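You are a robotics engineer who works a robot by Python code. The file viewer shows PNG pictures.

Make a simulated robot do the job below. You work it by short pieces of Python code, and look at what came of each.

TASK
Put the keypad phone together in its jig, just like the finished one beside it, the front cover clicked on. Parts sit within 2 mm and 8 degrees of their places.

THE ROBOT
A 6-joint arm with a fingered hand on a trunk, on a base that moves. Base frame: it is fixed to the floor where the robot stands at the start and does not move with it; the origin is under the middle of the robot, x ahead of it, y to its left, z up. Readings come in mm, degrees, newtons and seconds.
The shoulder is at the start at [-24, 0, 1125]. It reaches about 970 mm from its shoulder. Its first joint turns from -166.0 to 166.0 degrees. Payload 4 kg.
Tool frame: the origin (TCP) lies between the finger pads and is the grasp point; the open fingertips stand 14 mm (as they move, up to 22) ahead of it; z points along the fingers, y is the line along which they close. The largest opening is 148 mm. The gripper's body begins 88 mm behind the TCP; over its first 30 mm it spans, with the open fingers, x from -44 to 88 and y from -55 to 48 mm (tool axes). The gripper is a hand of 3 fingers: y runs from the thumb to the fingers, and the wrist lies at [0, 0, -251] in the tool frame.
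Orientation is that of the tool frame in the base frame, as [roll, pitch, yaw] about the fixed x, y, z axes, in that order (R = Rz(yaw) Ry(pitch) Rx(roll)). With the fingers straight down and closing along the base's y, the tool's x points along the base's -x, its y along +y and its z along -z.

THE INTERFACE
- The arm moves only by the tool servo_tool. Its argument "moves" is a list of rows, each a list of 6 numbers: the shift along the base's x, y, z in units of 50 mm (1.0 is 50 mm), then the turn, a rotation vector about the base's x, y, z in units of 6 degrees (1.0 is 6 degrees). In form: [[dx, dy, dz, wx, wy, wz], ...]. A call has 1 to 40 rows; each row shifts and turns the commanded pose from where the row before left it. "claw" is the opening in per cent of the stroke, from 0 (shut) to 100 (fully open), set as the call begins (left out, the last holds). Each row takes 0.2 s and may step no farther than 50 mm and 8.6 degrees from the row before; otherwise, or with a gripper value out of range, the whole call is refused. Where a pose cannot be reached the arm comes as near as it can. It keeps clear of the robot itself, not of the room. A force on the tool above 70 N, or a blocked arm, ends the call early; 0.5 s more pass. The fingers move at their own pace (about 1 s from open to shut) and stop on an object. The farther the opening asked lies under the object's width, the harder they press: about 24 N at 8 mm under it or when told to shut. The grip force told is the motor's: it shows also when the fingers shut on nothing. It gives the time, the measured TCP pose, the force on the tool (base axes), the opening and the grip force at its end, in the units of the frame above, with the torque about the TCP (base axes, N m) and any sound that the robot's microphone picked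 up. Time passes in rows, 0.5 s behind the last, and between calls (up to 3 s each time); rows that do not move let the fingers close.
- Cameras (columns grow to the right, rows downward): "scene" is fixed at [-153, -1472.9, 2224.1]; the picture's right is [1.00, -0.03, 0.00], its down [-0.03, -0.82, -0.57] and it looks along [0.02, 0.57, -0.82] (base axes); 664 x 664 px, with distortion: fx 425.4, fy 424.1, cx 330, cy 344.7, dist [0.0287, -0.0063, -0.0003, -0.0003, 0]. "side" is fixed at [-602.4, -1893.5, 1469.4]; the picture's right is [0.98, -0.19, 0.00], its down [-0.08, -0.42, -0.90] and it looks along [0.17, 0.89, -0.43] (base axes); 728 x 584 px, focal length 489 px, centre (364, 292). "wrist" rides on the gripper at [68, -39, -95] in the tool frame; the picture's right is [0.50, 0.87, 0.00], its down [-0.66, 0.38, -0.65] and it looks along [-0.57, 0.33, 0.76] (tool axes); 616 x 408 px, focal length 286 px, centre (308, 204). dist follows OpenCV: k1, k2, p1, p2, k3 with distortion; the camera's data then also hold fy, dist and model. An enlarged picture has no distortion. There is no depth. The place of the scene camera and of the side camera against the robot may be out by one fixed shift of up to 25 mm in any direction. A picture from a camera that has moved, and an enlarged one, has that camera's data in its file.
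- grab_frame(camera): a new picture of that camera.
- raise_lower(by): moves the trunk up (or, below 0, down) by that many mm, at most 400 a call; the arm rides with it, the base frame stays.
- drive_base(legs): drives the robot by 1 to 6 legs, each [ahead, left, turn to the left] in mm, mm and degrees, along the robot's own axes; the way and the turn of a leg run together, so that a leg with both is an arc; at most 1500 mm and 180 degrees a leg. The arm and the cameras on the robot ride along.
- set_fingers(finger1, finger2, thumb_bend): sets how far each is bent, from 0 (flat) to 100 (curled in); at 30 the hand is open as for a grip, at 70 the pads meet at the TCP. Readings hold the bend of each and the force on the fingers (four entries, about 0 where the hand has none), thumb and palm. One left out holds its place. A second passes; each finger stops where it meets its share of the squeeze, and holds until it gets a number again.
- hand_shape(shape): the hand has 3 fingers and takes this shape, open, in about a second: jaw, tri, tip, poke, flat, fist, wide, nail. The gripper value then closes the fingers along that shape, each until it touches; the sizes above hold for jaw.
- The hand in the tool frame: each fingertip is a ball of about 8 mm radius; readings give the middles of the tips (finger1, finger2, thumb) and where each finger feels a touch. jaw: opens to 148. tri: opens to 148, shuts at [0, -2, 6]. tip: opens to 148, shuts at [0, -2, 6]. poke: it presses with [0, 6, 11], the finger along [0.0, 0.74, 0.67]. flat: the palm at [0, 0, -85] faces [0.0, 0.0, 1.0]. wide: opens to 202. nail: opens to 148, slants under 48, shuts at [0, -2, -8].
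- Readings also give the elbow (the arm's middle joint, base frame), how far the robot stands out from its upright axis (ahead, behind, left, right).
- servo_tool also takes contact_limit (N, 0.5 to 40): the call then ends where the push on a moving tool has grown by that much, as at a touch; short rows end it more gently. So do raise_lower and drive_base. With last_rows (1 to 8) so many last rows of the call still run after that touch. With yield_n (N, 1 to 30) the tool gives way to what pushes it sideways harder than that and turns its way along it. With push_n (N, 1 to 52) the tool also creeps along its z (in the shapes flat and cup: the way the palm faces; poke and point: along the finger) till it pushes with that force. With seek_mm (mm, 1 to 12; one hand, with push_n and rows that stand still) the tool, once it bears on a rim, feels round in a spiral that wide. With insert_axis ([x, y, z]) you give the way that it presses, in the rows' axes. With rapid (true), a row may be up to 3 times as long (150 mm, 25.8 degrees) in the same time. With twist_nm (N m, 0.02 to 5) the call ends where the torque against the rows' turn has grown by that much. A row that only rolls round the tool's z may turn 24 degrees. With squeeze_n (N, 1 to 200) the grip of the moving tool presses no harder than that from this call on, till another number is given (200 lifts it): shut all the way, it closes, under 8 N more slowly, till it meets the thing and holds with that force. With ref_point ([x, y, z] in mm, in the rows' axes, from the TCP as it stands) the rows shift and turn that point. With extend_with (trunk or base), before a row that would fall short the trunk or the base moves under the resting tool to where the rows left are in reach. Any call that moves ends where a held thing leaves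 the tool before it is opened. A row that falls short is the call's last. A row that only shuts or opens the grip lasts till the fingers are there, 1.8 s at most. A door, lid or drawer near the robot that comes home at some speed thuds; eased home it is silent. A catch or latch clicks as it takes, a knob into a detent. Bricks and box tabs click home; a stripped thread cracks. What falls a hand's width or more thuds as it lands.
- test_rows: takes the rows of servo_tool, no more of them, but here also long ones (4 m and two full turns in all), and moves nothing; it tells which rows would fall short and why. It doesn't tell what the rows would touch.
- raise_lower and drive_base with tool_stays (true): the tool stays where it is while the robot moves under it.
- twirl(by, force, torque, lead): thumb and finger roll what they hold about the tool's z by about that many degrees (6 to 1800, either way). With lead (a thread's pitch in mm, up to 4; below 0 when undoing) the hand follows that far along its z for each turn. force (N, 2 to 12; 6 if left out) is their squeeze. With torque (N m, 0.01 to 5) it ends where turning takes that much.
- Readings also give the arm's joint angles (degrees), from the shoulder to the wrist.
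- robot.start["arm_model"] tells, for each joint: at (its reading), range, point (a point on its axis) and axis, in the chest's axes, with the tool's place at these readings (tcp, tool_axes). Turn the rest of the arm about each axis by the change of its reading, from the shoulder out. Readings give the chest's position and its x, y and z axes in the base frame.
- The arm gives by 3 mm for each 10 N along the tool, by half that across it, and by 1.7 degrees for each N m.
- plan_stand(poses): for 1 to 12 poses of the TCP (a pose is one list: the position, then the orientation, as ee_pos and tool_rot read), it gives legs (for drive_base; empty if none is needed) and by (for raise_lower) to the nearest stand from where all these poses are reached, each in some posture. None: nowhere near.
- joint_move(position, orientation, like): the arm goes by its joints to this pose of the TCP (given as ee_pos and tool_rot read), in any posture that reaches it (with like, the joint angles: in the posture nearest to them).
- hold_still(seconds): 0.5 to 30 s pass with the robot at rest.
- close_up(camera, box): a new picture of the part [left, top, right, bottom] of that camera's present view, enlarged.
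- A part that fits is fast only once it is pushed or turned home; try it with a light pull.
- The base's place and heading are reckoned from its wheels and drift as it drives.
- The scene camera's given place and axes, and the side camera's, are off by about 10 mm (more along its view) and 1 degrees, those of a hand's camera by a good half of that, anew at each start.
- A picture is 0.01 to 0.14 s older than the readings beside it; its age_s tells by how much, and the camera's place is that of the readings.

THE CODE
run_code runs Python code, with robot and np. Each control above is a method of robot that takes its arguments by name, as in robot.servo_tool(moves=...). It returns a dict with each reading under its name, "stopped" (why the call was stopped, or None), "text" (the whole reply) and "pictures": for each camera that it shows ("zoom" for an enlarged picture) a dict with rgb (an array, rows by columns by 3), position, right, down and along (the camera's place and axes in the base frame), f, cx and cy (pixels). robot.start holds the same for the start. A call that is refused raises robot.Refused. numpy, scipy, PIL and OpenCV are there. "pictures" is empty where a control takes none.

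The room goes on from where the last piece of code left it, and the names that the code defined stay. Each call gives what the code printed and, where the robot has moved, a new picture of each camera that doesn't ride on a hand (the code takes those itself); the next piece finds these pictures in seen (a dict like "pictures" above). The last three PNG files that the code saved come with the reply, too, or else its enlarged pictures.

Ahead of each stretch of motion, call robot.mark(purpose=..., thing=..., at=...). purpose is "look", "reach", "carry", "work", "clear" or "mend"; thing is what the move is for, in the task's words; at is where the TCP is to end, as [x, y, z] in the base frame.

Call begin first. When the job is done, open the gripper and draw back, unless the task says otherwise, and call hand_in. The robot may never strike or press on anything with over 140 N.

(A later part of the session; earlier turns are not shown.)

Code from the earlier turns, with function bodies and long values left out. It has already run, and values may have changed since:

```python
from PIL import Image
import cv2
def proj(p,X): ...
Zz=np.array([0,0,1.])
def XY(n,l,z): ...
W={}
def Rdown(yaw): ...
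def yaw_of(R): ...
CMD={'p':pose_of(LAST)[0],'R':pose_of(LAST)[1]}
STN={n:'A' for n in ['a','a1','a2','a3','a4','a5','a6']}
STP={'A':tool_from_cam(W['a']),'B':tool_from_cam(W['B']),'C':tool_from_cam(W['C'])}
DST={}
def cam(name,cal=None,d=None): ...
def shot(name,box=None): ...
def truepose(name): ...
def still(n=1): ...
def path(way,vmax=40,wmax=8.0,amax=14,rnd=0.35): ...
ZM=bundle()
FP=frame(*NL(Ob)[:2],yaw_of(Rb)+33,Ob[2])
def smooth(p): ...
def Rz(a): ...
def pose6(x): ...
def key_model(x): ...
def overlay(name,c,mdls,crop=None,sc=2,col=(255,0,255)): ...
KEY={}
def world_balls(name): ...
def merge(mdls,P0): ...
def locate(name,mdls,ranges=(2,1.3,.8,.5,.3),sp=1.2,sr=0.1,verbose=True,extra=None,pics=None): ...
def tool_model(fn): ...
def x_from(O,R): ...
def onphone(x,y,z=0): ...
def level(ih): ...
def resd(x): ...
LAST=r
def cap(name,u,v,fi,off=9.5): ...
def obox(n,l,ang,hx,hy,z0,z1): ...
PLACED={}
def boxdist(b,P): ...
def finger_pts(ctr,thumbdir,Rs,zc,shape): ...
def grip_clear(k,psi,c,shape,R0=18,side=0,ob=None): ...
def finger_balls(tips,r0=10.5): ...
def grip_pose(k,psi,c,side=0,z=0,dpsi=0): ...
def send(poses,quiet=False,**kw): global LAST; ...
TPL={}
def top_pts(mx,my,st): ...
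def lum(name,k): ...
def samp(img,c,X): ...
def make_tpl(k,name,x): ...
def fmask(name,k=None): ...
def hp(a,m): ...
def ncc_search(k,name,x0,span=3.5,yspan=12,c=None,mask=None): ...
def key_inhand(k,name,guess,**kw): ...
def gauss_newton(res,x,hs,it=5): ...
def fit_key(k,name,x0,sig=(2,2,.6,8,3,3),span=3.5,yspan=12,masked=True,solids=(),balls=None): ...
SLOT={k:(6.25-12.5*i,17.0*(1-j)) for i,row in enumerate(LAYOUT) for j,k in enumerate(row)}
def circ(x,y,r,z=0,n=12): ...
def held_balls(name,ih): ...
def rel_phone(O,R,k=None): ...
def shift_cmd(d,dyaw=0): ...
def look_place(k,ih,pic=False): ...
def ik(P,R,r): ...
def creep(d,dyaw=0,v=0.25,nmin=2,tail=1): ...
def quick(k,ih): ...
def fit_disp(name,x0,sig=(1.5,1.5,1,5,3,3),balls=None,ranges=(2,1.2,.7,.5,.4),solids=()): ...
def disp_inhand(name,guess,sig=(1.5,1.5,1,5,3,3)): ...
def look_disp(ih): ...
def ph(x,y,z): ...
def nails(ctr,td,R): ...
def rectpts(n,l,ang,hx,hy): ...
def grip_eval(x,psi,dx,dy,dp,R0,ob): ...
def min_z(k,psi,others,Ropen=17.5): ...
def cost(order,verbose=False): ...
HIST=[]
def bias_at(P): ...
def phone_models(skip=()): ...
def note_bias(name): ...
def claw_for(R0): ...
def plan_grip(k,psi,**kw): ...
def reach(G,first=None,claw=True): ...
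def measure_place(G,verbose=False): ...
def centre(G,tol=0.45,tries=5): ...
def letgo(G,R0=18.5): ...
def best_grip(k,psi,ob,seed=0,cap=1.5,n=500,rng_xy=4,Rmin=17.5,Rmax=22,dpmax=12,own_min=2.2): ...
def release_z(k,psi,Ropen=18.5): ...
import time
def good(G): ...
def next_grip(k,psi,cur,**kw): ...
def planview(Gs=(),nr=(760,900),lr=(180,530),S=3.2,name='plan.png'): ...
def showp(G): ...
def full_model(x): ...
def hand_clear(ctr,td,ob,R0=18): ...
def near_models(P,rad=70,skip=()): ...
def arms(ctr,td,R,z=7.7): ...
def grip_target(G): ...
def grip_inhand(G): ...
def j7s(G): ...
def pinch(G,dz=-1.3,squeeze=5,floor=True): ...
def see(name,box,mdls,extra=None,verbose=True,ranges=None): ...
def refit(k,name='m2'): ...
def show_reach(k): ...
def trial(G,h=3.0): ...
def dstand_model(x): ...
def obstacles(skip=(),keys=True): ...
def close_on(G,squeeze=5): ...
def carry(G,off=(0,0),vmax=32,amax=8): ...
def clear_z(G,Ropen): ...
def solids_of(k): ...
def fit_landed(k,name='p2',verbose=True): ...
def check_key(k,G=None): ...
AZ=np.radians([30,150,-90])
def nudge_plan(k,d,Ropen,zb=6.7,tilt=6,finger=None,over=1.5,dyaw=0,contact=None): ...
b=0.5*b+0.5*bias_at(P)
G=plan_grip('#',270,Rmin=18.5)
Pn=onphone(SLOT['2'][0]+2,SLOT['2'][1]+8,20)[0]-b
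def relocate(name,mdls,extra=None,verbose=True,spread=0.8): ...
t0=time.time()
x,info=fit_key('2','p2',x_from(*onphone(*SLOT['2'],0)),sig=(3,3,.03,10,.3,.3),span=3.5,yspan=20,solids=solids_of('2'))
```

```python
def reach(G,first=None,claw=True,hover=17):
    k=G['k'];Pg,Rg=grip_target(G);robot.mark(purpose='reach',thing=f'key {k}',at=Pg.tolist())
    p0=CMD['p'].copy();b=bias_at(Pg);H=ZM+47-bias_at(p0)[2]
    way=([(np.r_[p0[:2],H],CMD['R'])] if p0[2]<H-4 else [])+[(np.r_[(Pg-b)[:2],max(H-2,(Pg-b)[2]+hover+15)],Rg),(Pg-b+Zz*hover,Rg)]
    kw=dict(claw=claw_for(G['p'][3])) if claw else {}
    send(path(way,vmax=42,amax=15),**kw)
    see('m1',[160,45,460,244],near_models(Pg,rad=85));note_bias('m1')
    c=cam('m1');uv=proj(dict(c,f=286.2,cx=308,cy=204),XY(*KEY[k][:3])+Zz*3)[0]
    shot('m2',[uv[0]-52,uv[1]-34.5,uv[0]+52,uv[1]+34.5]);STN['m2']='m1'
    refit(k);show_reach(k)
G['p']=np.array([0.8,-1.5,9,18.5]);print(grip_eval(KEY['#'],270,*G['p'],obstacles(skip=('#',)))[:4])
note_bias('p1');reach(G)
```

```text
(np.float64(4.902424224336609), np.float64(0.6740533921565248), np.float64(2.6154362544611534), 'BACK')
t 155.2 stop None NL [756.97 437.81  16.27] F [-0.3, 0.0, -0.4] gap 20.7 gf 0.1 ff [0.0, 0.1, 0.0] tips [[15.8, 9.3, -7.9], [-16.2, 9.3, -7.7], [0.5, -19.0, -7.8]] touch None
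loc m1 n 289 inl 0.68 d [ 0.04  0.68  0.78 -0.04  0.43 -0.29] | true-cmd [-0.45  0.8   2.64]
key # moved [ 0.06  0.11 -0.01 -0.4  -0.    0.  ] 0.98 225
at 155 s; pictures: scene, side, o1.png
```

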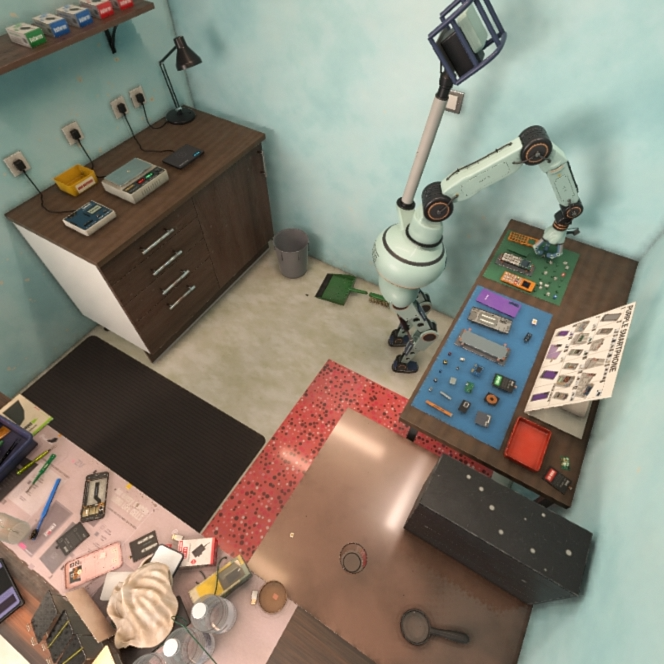

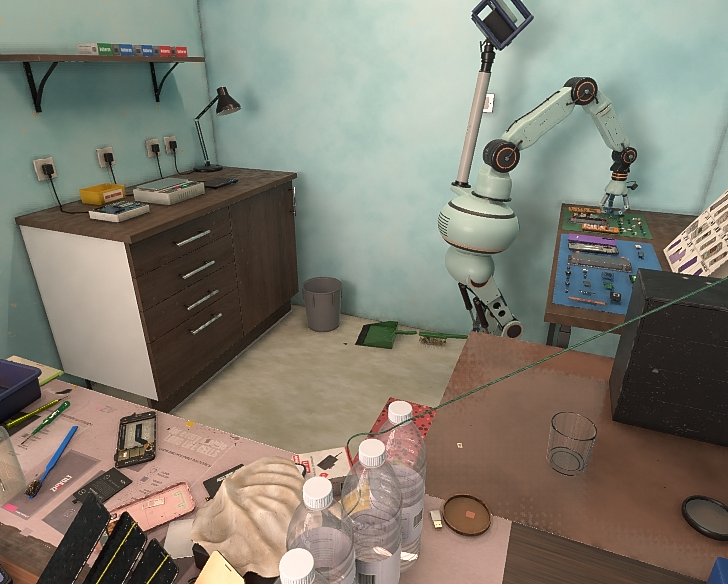

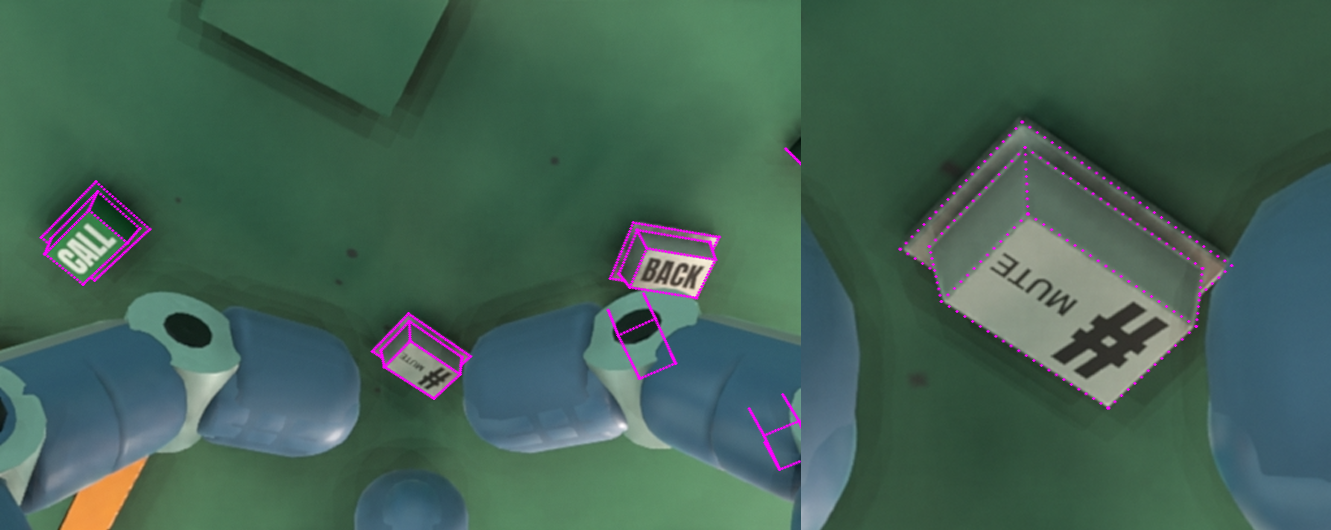

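```python
G['p']=np.array([1.2,-2.6,9,18.5]);print(grip_eval(KEY['#'],270,*G['p'],obstacles(skip=('#',)))[:4])
def compare(a,b):
    a,b=W[a]['rgb'],W[b]['rgb'];g=lambda im:(255*(im.mean(2)/255)**.7)
    d=np.stack([g(a),g(b),g(b)],-1).astype(np.uint8);cr=(slice(170,408),slice(190,470))
    Image.fromarray(cv2.resize(np.hstack([a[cr],b[cr],d[cr]]),None,fx=2,fy=2,interpolation=cv2.INTER_CUBIC)).save('o3.png')
def firm(G,sq=11,n=1):
    r=send(still(n),claw=0,squeeze_n=sq)
    shot('m5',[255,150,365,223]);DST['m5']=np.zeros(6)
    ih,x,info=key_inhand(G['k'],'m5',G['ih'],sig=(2,2,.25,10,3,3),yspan=20);G['ih']=ih;G['info']=info;compare('m3','m5')
if pinch(G) and good(G): firm(G)
```

```text
(np.float64(4.549228983532922), np.float64(1.1436868980122004), np.float64(3.202129319059429), 'BACK')
t 156.3 stop None NL [759.43 439.17   0.37] F [-1.0, 0.4, 5.0] gap 21.1 gf 0.2 ff [3.4, 1.2, 0.6] tips [[15.8, 9.3, -7.9], [-16.2, 9.3, -7.7], [0.5, -19.0, -7.8]] touch [[34.9, 23.3, -6.8], [-15.9, 7.6, -0.2], [0.0, -19.2, -0.9]]
a finger stands on something
at 156 s; pictures: scene, side
```

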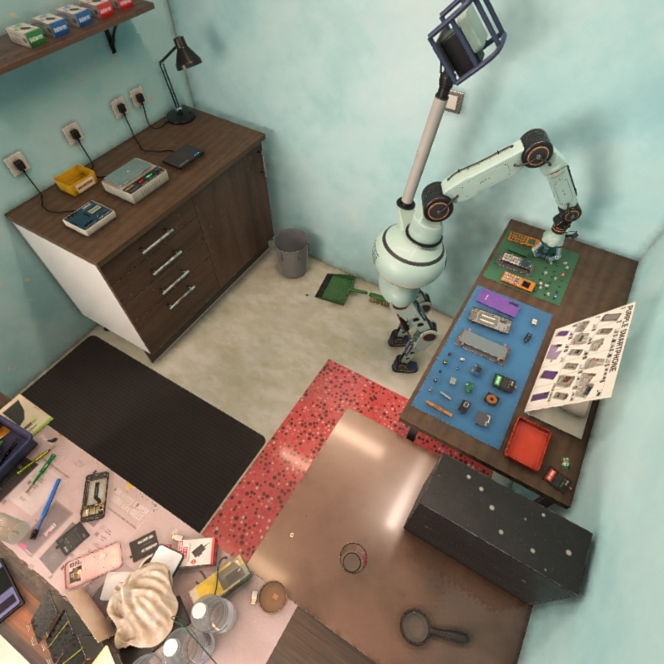

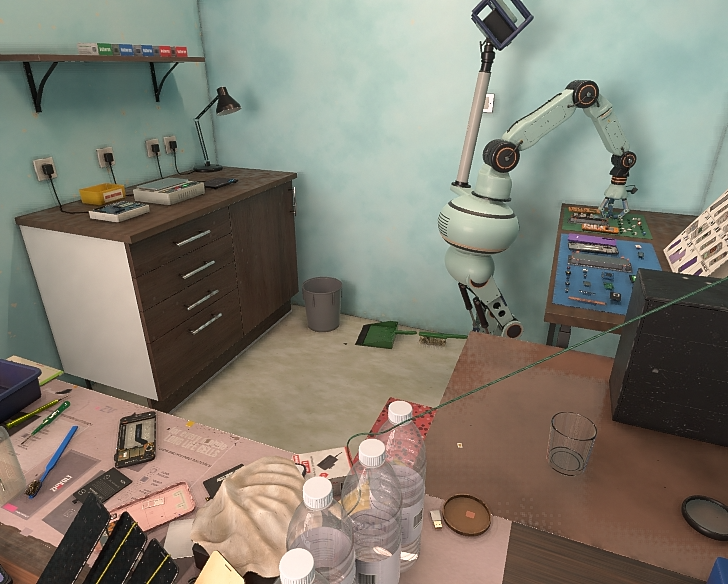

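```python
def arms(ctr,td,R,z=7.7):
    a=np.radians(td+np.array([0,120,-120]));u=np.c_[np.cos(a),np.sin(a)];s=np.linspace(0,1,8)
    dr=np.r_[22.5*s,21.5+7,21.5+14];dz=np.r_[5.8*s,8+6,8+17]
    P=ctr+u[:,None,:]*(R+dr)[None,:,None];return np.concatenate([P,np.broadcast_to((z+dz)[None,:,None],(3,len(dr),1))],-1).reshape(-1,3)
p0=CMD['p'].copy();away=-(CMD['R']@np.array([np.cos(AZ[0]),np.sin(AZ[0]),0]))
robot.mark(purpose='mend',thing='key #',at=(p0+away*1.0).tolist())
r=send([(p0+Zz*2.5,CMD['R']),(p0+Zz*2.2+away*1.0,CMD['R']),(p0+Zz*0.3+away*1.0,CMD['R'])],claw=claw_for(15.8))
if all(t is None or t[2]>-3.5 for t in (r.get('touch') or [None])[:3]):
    robot.mark(purpose='reach',thing='key #',at=CMD['p'].tolist());close_on(G)
    if good(G): firm(G)
```

```text
t 157.4 stop stopped in row 3: the held thing left the tool; the commanded pose is now the measured one NL [759.14 440.53  -0.73] F [0.1, 0.8, -0.3] gap 16.2 gf 4.8 ff [1.0, 0.9, 0.0] tips [[10.7, 6.0, -9.8], [-10.8, 5.5, -11.3], [-0.1, -13.9, -9.8]] touch [[3.8, 6.8, -2.9], [-4.1, 7.3, -3.4], None]
t 158.9 stop None NL [759.06 440.47  -0.63] F [-0.28, -0.09, 0.75] gap 4.5 gf 5.8 ff [3.9, 4.0, 2.1] tips [[12.1, 6.0, -8.9], [-11.9, 6.1, -8.1], [0.4, -5.2, -8.6]] touch [[5.1, 8.1, -1.7], [-5.1, 7.2, -0.3], [-1.5, -0.3, -1.3]]
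in hand # [1.83 3.83 0.06] rot [-3.81 -0.42 15.42] {'ncc0': 0.26, 'ncc': 0.34, 'vis': 0.22, 'n': 27, 'inl': 0.5}
at 159 s; pictures: scene, side, o2.png
```

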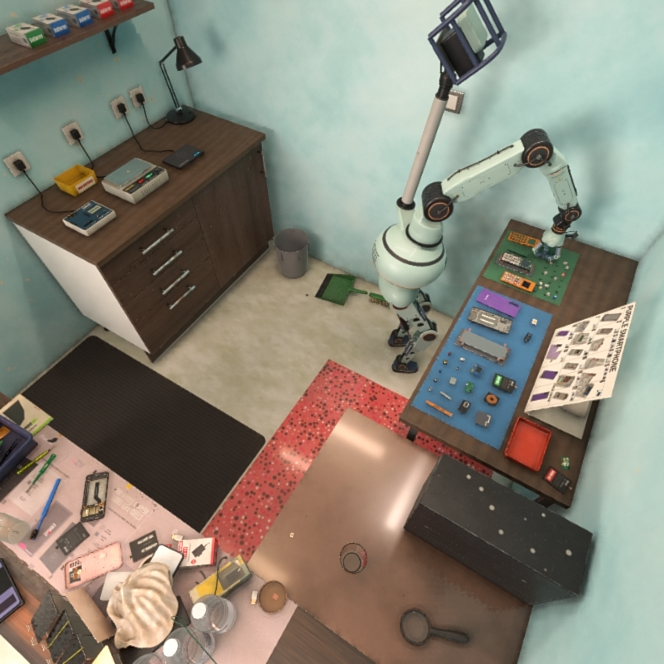

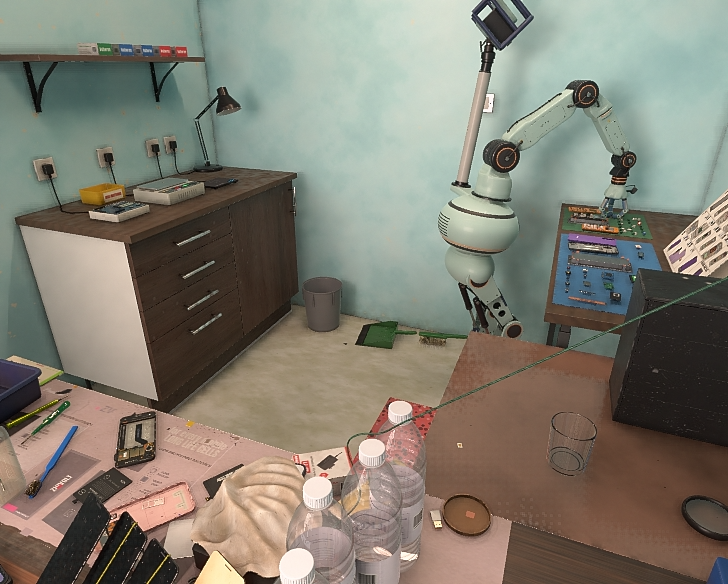

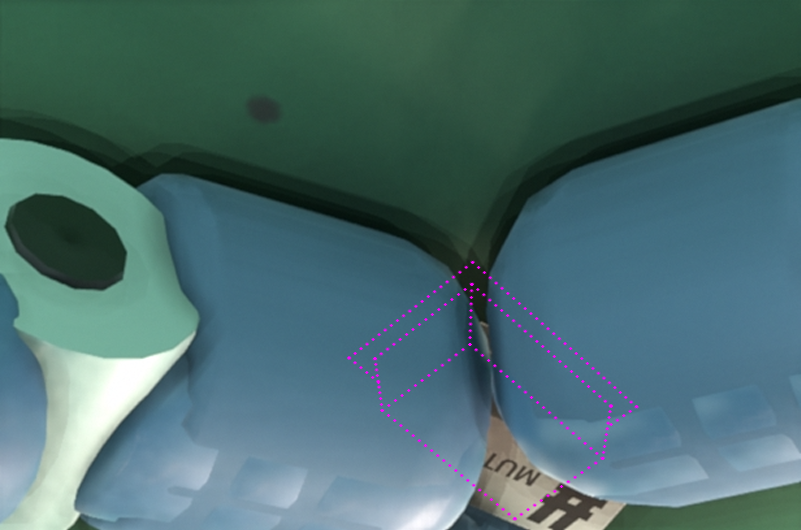

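```python
print(LAST['text'][:600])
shot('m3',[255,165,375,245]);DST['m3']=np.zeros(6)
g=grip_inhand(G);ih,x,info=key_inhand('#','m3',(np.array([0,7,0.]),g[1]),sig=(2,2,.25,10,2,2),yspan=24)
see('q1',[160,45,460,244],near_models(CMD['p'],rad=85,skip=('#',)))
P,R=truepose('q1');xk=x_from(P+R@ih[0],R@ih[1]);print(xk-[0,0,ZM,0,0,0],KEY['#'])
Image.fromarray(np.hstack([overlay('q1',cam('q1'),near_models(CMD['p'],rad=85,skip=('#',)),sc=1.3),overlay('m3',cam('m3'),[key_model(x)],sc=1.3)[:530]])).save('o2.png')
KEY['#']=np.r_[xk[:2],ZM,xk[3],0,0]
for psi in (90,270,0,180): g=plan_grip('#',psi,Rmin=18.5,dpmax=6,cap=2);j7s(g)
```

```text
t: 158.9
ee_pos: [875.9, -46.2, 851.1]
tool_rot: [179.8, 0.3, -28.0]
contact_force: [-0.3, 0.0, 0.7]
mean force: [-0.28, -0.09, 0.75]
moment: [0.03, -0.02, -0.05]
finger_gap: 4.5
gripper_force: 5.8
shape: nail
bend: [72.0, 72.0, 84.0]
finger forces: [3.9, 4.0, 0.1, 0.0, 2.1, 0.0]
fingertips: [[12.1, 6.0, -8.9], [-11.9, 6.1, -8.1], [0.4, -5.2, -8.6]]
touch: [[5.1, 8.1, -1.7], [-5.1, 7.2, -0.3], [-1.5, -0.3, -1.3]]
joint angles: [4.6, 38.9, 0.0, 96.7, 0.8, 37.1, 112.4]
elbow: [638.1, -22.5, 1356.6]
joints allow a turn about the tool's z of: [60.0, -280.0]
trunk travel left (down, up): [-275.0, 4
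in hand # [-0.23  7.84  0.06] rot [0.53 0.29 0.07] {'ncc0': 0.73, 'ncc': 0.95, 'vis': 0.49, 'n': 16, 'inl': 1.0}
loc q1 n 155 inl 0.54 d [ 0.9   0.35  1.03 -0.18  0.05 -0.35] | true-cmd [-0.27 -0.48  1.44]
[759.61 432.15   0.68 184.74  -0.26   0.29] [759.48 437.25 851.34 176.26  -0.     0.  ]
grip # 90 [ 0.   0.   0.  18.5] own/pre/fin [4.6 9.  9. ] None J7 -68
  roll 0 J7 grip -68 place 108 now 112.4
  roll 120 J7 grip 172 place -12 now 112.4
  roll -120 J7 grip 52 place -132 now 112.4
grip # 270 [ 1.9 -2.8 -0.  18.5] own/pre/fin [ 2.7 -1.4 -0.6] st(0, 0) J7 112
  roll 0 J7 grip 112 place -72 now 112.4
  roll 120 J7 grip -8 place 168 now 112.4
  roll -120 J7 grip -128 place 48 now 112.4
grip # 0 [ 4.   4.  -6.  20.7] own/pre/fin [2.2 1.4 2.2] st(0, 0) J7 28
  roll 0 J7 grip 27 place -162 now 112.4
  roll 120 J7 grip -93 place 78 now 112.4
  roll -120 J7 grip 147 place -42 now 112.4
grip # 180 [ 0.   0.   0.  18.5] own/pre/fin [4.8 6.7 8. ] BACK J7 -158
  roll 0 J7 grip -158 place 18 now 112.4
  roll 120 J7 grip 82 place -102 now 112.4
  roll -120 J7 grip -38 place 138 now 112.4
at 159 s; pictures: o2.png
```

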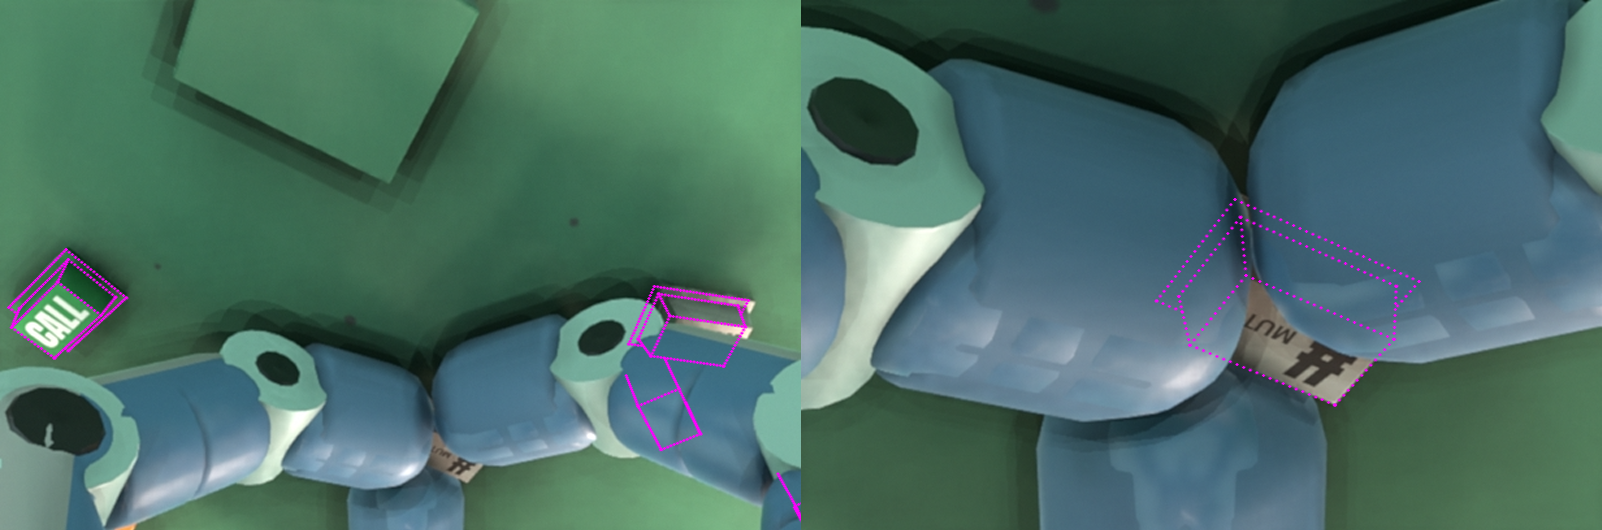

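```python
HIST[:]=[(p,b+np.array([0.2,-1.0,-1.2])) for p,b in HIST];note_bias('q1')
G=plan_grip('#',90,Rmin=18.5,dpmax=1);G['roll']=-120
Pg,Rg=grip_target(G);b=bias_at(Pg);p0=CMD['p'].copy()
robot.mark(purpose='mend',thing='key #',at=Pg.tolist())
r=send([(p0+Zz*0.5,CMD['R'])]+path([(p0+Zz*12,CMD['R']),(Pg-b+Zz*17,Rg)],vmax=40,amax=15),claw=claw_for(18.5))
def look_key(k):
    Pg=XY(*KEY[k][:3]);see('m1',[160,45,460,244],near_models(Pg,rad=85,skip=(k,)));note_bias('m1')
    c=cam('m1');uv=proj(dict(c,f=286.2,cx=308,cy=204),Pg+Zz*3)[0]
    shot('m2',[uv[0]-52,uv[1]-34.5,uv[0]+52,uv[1]+34.5]);STN['m2']='m1'
    if k in TPL:
        x,info=fit_key(k,'m2',KEY[k],sig=(4,4,.02,15,.02,.02),span=4.5,yspan=24);print(k,x-KEY[k],info)
        if info['ncc']>0.8: KEY[k]=x
    refit(k);show_reach(k)
look_key('#')
```

```text
grip # 90 [ 0.   0.   0.  18.5] own/pre/fin [4.6 9.  9. ] None J7 -68
t 162.3 stop None NL [757.58 432.84  16.37] F [-0.4, 0.1, 0.1] gap 20.7 gf 0.0 ff [0.0, 0.0, 0.1] tips [[16.5, 9.5, -7.3], [-16.8, 8.7, -7.8], [0.6, -18.5, -7.2]] touch None
loc m1 n 107 inl 0.28 d [-0.78  1.98  0.75 -0.    0.01 -0.24] | true-cmd [-1.45 -0.08  0.23]
# [-0.59 -0.26  0.01 -0.04 -0.   -0.  ] {'ncc0': 0.81, 'ncc': 0.99, 'vis': 1.0, 'n': 377, 'inl': 0.89}
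key # moved [ 0.01  0.07  0.01 -0.17  0.   -0.  ] 0.96 332
at 162 s; pictures: scene, side, o1.png
```

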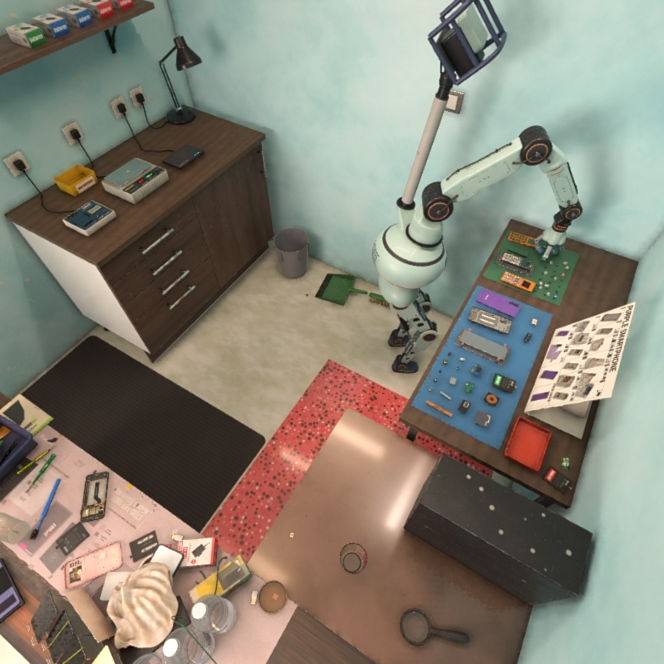

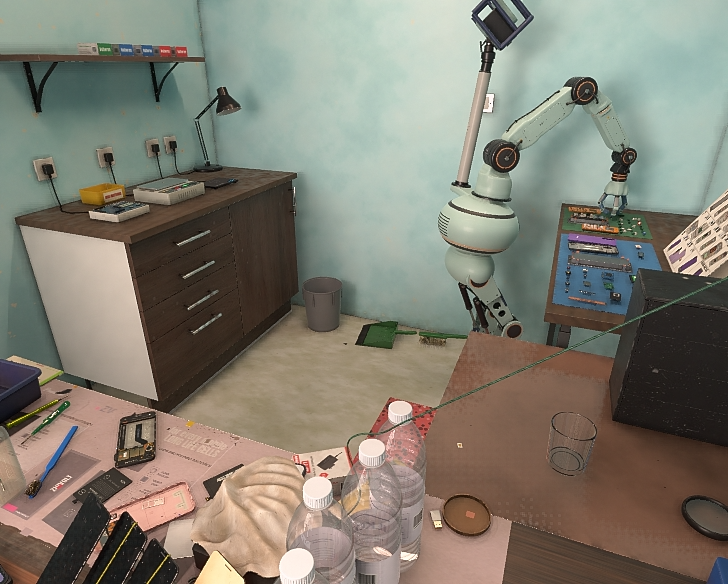

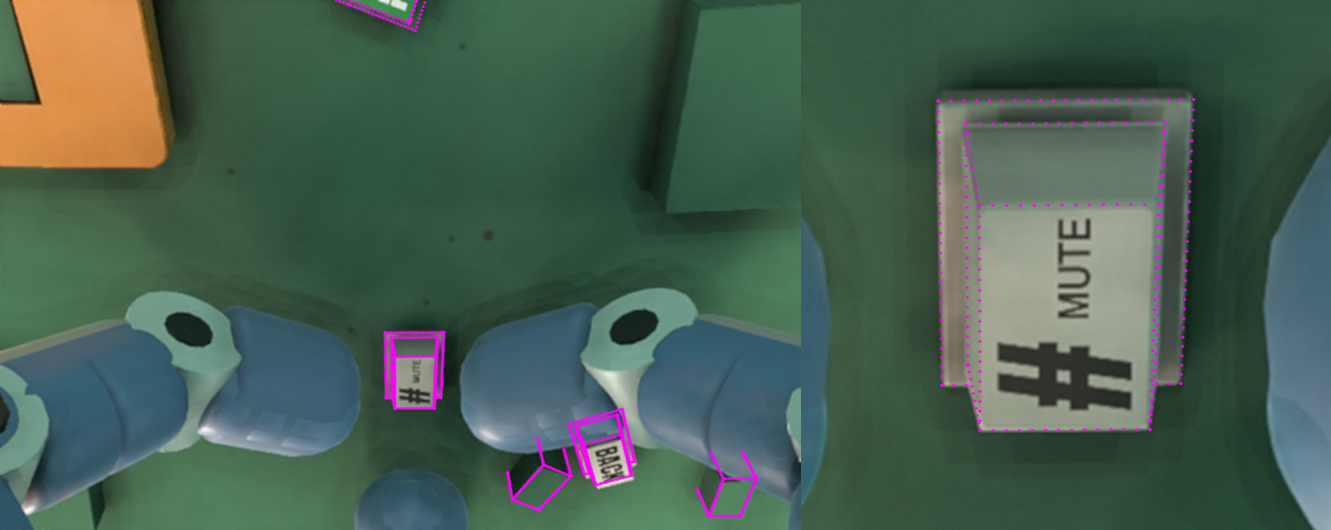

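```python
G['p']=np.array([0,0,6,18.5]);robot.mark(purpose='reach',thing='key #',at=grip_target(G)[0].tolist())
if pinch(G) and good(G): trial(G)
```

```text
t 163.7 stop None NL [759.33 432.9   -1.03] F [-0.7, 1.3, 4.4] gap 21.9 gf 0.2 ff [0.8, 1.0, 2.3] tips [[16.4, 8.9, -9.3], [-16.1, 8.8, -8.8], [-0.1, -17.7, -8.6]] touch [[16.3, 9.4, -1.2], [-16.8, 9.0, -1.0], [0.4, -18.9, -1.1]]
t 164.7 stop None NL [759.86 431.34  -0.33] F [-0.45, -0.03, 4.6] gap 11.8 gf 5.1 ff [6.7, 5.4, 4.2] tips [[11.5, 5.6, -8.6], [-10.5, 6.3, -9.7], [-0.2, -14.2, -8.9]] touch [[9.9, 2.3, -1.0], [-6.7, 6.4, -2.1], [3.7, -9.1, -0.9]]
in hand # [ 0.08 -0.54 -0.08] rot [ 0.18 -0.38  6.44] {'ncc0': 0.78, 'ncc': 0.96, 'vis': 0.99, 'n': 154, 'inl': 0.97}
t 165.4 stop None NL [759.5  433.01   1.77] F [-0.5, 0.0, -0.4] gap 11.6 gf 5.1 ff [4.4, 3.4, 3.6] tips [[11.5, 5.6, -8.6], [-10.5, 6.3, -9.7], [-0.2, -14.2, -8.9]] touch [[9.0, 1.2, -0.9], [-4.7, 6.5, -2.1], [4.6, -9.7, -0.7]]
in hand # [-0.16 -0.27  0.31] rot [-0.09 -1.   -0.72] {'ncc0': 0.78, 'ncc': 0.96, 'vis': 0.99, 'n': 154, 'inl': 0.85}
at 165 s; pictures: scene, side, o2.png, o3.png
```

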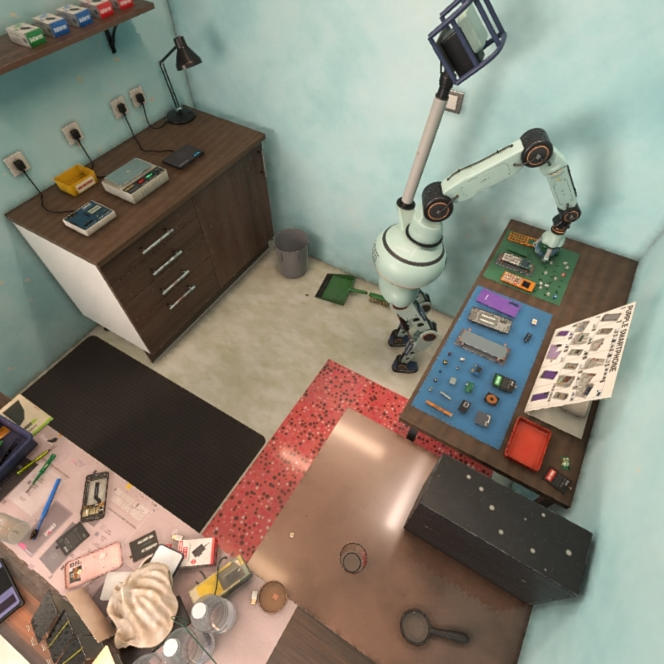

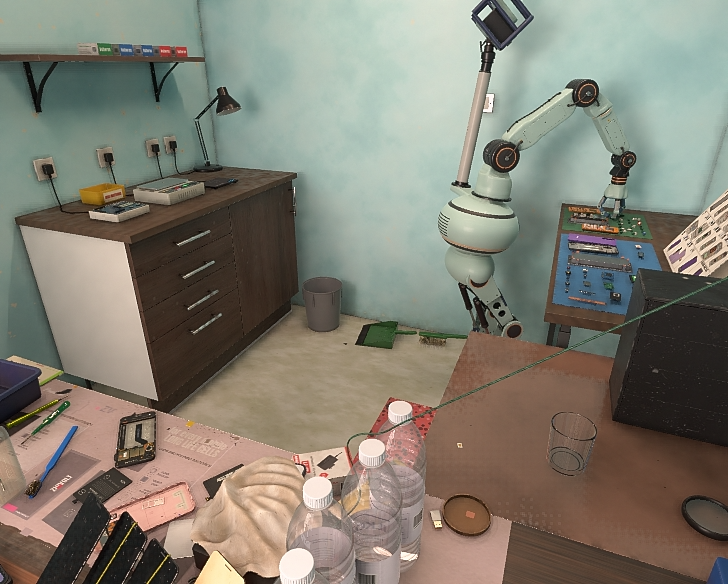

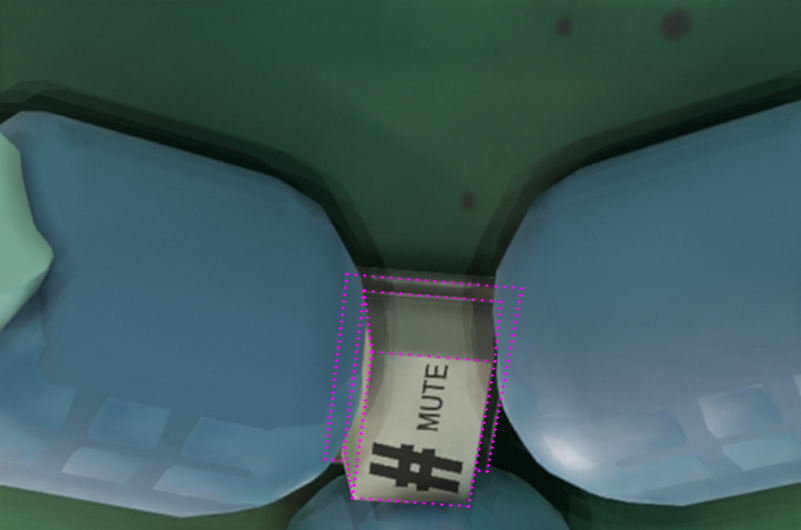

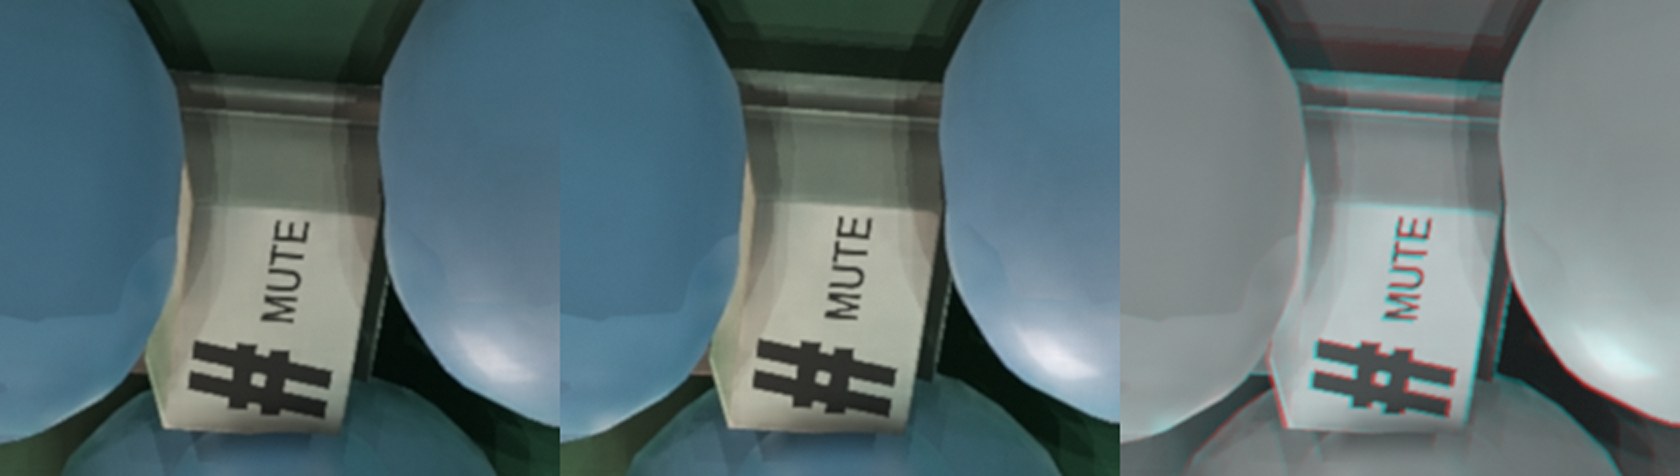

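```python
robot.mark(purpose='reach',thing='key #',at=(CMD['p']-Zz*3.2).tolist())
r=send([(CMD['p']-Zz*2.4,CMD['R']),(CMD['p']-Zz*3.3,CMD['R'])])
firm(G,12)
```

```text
t 166.1 stop None NL [759.54 431.84   0.07] F [-0.7, -0.3, 3.4] gap 11.6 gf 5.1 ff [6.9, 3.8, 4.6] tips [[11.5, 5.6, -8.6], [-10.5, 6.3, -9.7], [-0.2, -14.2, -8.9]] touch [[10.7, 1.7, -1.4], [-5.2, 7.2, -2.5], [4.2, -9.0, -0.8]]
t 166.5 stop None NL [759.54 431.84  -0.03] F [-0.15, -0.32, 2.39] gap 11.5 gf 12.0 ff [10.9, 7.8, 8.5] tips [[11.5, 5.6, -8.6], [-10.5, 6.3, -9.7], [-0.2, -14.2, -8.9]] touch [[10.9, 2.3, -1.8], [-4.1, 7.5, -1.7], [3.7, -9.0, -0.7]]
in hand # [ 0.11 -0.43 -0.  ] rot [-0.49  0.38  0.06] {'ncc0': 0.78, 'ncc': 0.96, 'vis': 0.99, 'n': 153, 'inl': 0.93}
at 167 s; pictures: scene, side, o3.png
```

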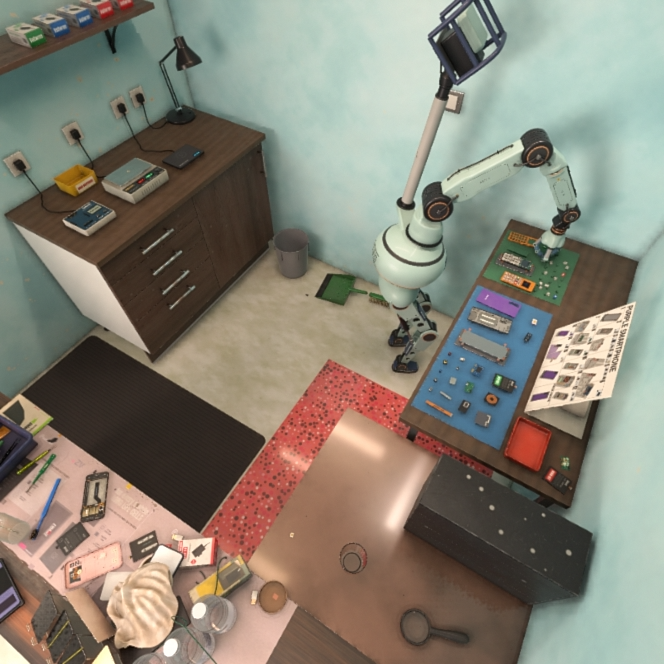

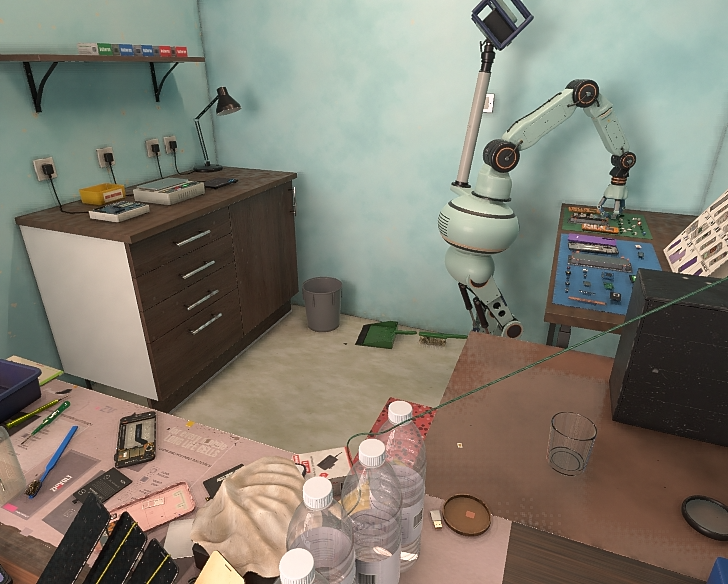

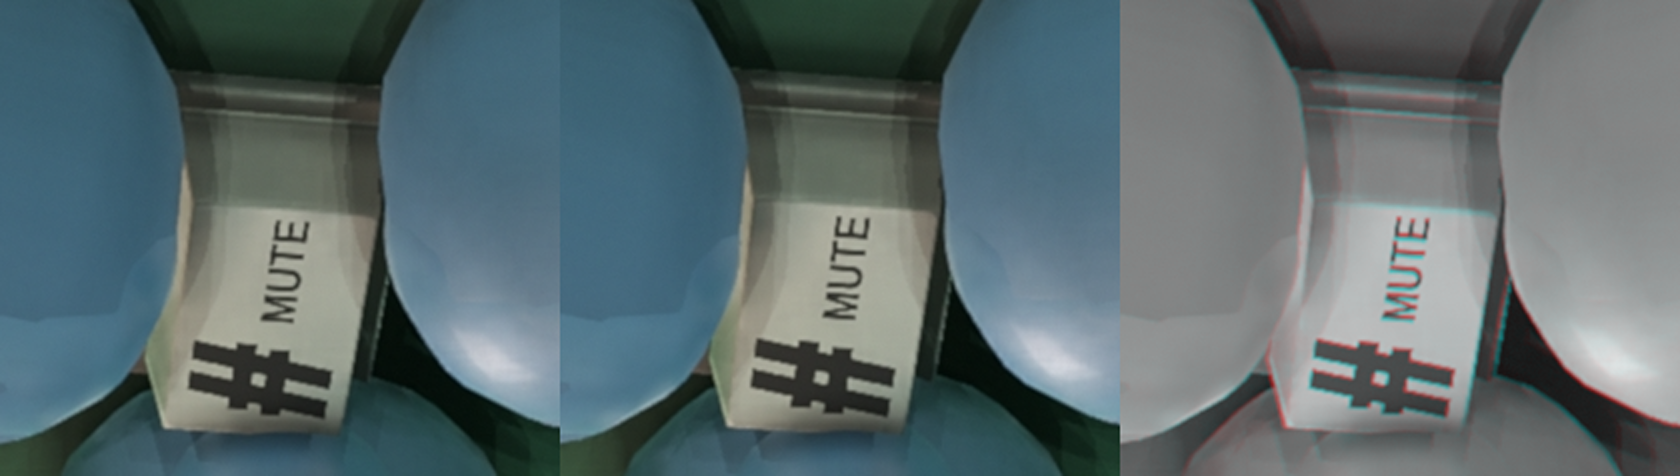

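```python
HG=4.0
def grip_eval(x,psi,dx,dy,dp,R0,ob,h=None):
    h=HG if h is None else h
    c=-2.3 if psi%180==0 else -0.2;td=x[3]+psi+dp;u=np.array([np.cos(np.radians(td)),np.sin(np.radians(td))])
    kc=x[:2]+Rz(x[3])[:2,:2]@[dx,dy];ctr=kc+u*c;z=x[2]-ZM;zz=np.array([0,0,z+h])
    A0,A1,N0=arms(ctr,td,R0)+zz,arms(ctr,td,11)+zz,nails(ctr,td,R0)+zz
    cap=obox(x[0],x[1],x[3],3.9,6.15,z,z+6.2)
    own=min(boxdist(cap,N0).min(),boxdist(cap,A0).min()-7.0+0.8)
    K1=rectpts(*kc,x[3]+dp,5.27,7.52)+[0,0,z];N1=nails(ctr,td,11)+zz
    pre=fin=9;who=None
    for n,b in ob.items():
        if np.hypot(*(b[0]-ctr))>50+b[2].max(): continue
        p=min(boxdist(b,A0).min()-8,boxdist(b,N0).min()-.3);f=min(boxdist(b,A1).min()-8,boxdist(b,N1).min()-.3)
        if z<4 and n[:2]=='st' and boxdist(b,K1).min()<0.05: f=-5
        if min(p+.5,f)<min(pre+.5,fin): who=n
        pre=min(pre,p);fin=min(fin,f)
    return own,pre,fin,who,ctr,td
def grip_inhand(G):
    psi=G['psi'];c=-2.3 if psi%180==0 else -0.2;Rb=Rdown(psi+G.get('roll',0)+270).T
    return Rb@(-c*np.array([np.cos(np.radians(psi)),np.sin(np.radians(psi)),0]))+[0.1,0,HG],Rb
for k in ['#','1','8','7','BACK','9','3','CALL']:
    for psi in ((0,180) if k in('#','BACK','8','9') else (180,)): plan_grip(k,psi,Rmin=16,rng_xy=6,Rmax=24,dpmax=12)
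```

```text
grip # 0 [ 0.3  0.1 -4.7 17.1] own/pre/fin [6.  1.  2.3] st(0, 0) J7 26
grip # 180 [ 0.  0.  0. 18.] own/pre/fin [6.8 8.9 9. ] None J7 -158
grip 1 180 [-5.   6.  -3.1 20.6] own/pre/fin [2.2 1.  1.5] st(1, 5) J7 -4
grip 8 0 [-1.6  4.9  0.1 16.6] own/pre/fin [ 2.4 -1.8 -1.3] st(2, 2) J7 -172
grip 8 180 [-6.  -5.9 12.  21. ] own/pre/fin [ 3.  -1.5 -1. ] END J7 -4
grip 7 180 [-0.7  6.  -1.9 21.9] own/pre/fin [5.4 1.  1.5] st(0, 2) J7 7
grip BACK 0 [ 2.9  0.5 -0.1 17.8] own/pre/fin [5.  3.  1.5] st(0, 0) J7 178
grip BACK 180 [  3.5   6.  -12.   20.4] own/pre/fin [ 5.1 -1.7 -1.2] st(0, 0) J7 10
grip 9 0 [ 1.7  0.2  1.7 16. ] own/pre/fin [ 4.2 -2.4 -1.7] TORCH J7 -164
grip 9 180 [ 0.  0.  0. 18.] own/pre/fin [ 6.8 -4.2 -3.3] st(0, 4) J7 18
grip 3 180 [ 2.1 -5.6 12.  18. ] own/pre/fin [2.7 1.  1.6] * J7 -100
grip CALL 180 [-0.  -0.1 -5.7 19. ] own/pre/fin [7.5 1.  4.1] cover J7 -36
at 167 s; pictures: none, as the robot has not moved
```

```python
see('q1',[160,45,460,244],near_models(CMD['p'],rad=85,skip=('#',)))
P,R=truepose('q1');xk=x_from(P+R@G['ih'][0],R@G['ih'][1]);print(xk-[0,0,ZM,0,0,0]);KEY['#']=np.r_[xk[:2],ZM,xk[3],0,0]
G=plan_grip('#',0,Rmin=17,Rmax=17,dpmax=5)
Pg,Rg=grip_target(G);p0=CMD['p'].copy();Pc=p0+np.r_[(Pg-P)[:2],HG+0.8]
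robot.mark(purpose='mend',thing='key #',at=(Pg+Zz*HG).tolist())
r=send([(p0,CMD['R'])]+path([(p0+Zz*(HG+.8),CMD['R']),(Pc,Rg)],vmax=40,amax=20),claw=claw_for(17))
def close_on(G,squeeze=5):
    k=G['k'];r=send(still(3),claw=0,squeeze_n=squeeze)
    shot('m3',[255,150,365,223]);DST['m3']=np.zeros(6)
    ih,x,info=key_inhand(k,'m3',grip_inhand(G),sig=(2,2,.6,10,2,2),yspan=24)
    Image.fromarray(overlay('m3',cam('m3'),[key_model(x)],sc=1.3)).save('o2.png')
    G['ih']=ih;G['info']=info;return info
shot('m6',[255,150,365,223]);DST['m6']=np.zeros(6)
ih,x,info=key_inhand('#','m6',grip_inhand(G),sig=(2,2,1.5,10,.1,.1),yspan=24)
Image.fromarray(overlay('m6',cam('m6'),[key_model(x)],sc=1.3)).save('o1.png')
```

```text
loc q1 n 105 inl 0.29 d [ 0.27  1.14 -0.51  0.12 -0.04 -0.14] | true-cmd [-1.13 -0.38  0.36]
[758.54 432.53  -1.06 184.48   0.82   0.18]
grip # 0 [ 0.   0.  -4.8 17. ] own/pre/fin [5.6 1.  2.4] st(0, 0) J7 27
t 168.5 stop None NL [762.56 432.14   4.27] F [0.4, 0.3, 1.3] gap 18.4 gf 0.0 ff [0.0, 0.1, 0.0] tips [[14.9, 7.8, -7.7], [-13.5, 9.2, -9.1], [0.3, -17.4, -8.2]] touch None
in hand # [ 0.2  -2.83  4.68] rot [ 0.12  0.05 -4.63] {'ncc0': 0.75, 'ncc': 0.99, 'vis': 1.0, 'n': 246, 'inl': 0.95}
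at 168 s; pictures: scene, side, o1.png
```

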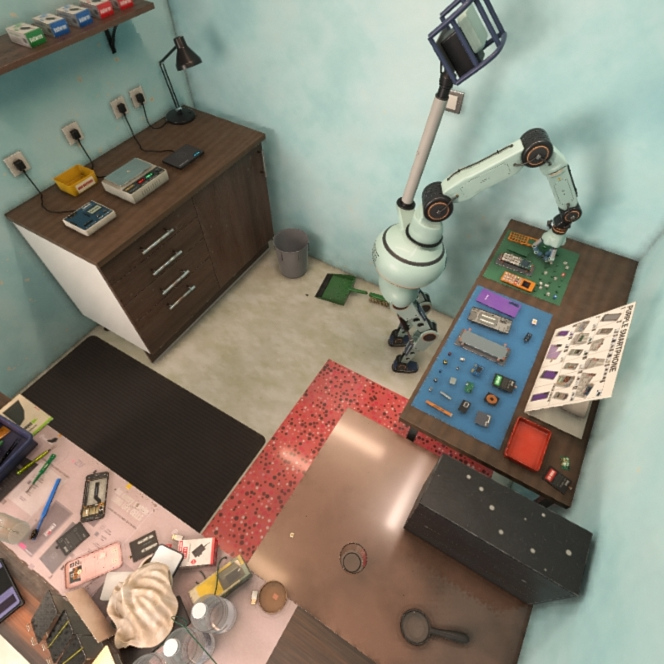

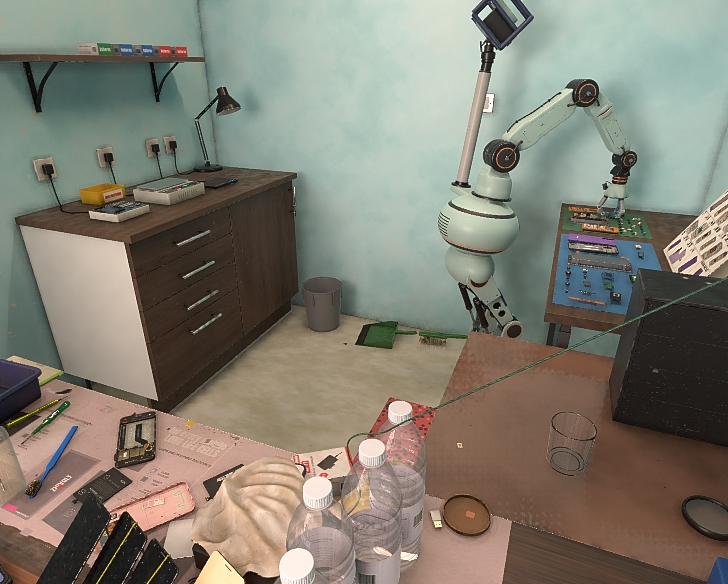

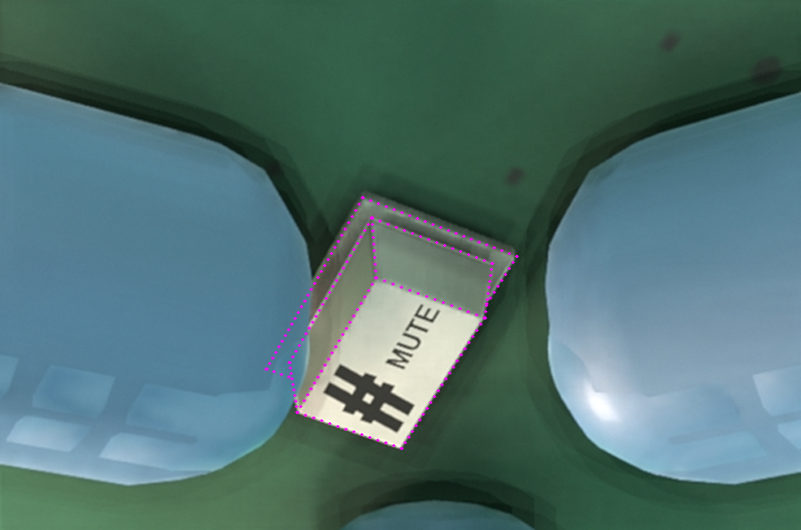

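```python
robot.mark(purpose='reach',thing='key #',at=(CMD['p']-Zz*0.7).tolist())
r=send([(CMD['p']-Zz*0.8,Rz(3)@CMD['R'])],quiet=True)
close_on(G)
```

```text
t 170.4 stop None NL [762.56 432.14   3.77] F [0.17, 0.0, 0.87] gap 6.4 gf 5.5 ff [4.9, 4.1, 4.0] tips [[10.0, 6.5, -8.6], [-10.1, 5.1, -7.4], [0.0, -10.9, -8.1]] touch [[6.4, 2.2, -0.6], [-5.8, 1.9, -0.8], [1.6, -6.0, -1.4]]
in hand # [ 0.36 -2.27  3.53] rot [ 1.43  0.68 -1.28] {'ncc0': 0.51, 'ncc': 0.85, 'vis': 0.39, 'n': 77, 'inl': 0.92}
at 170 s; pictures: scene, side, o2.png
```

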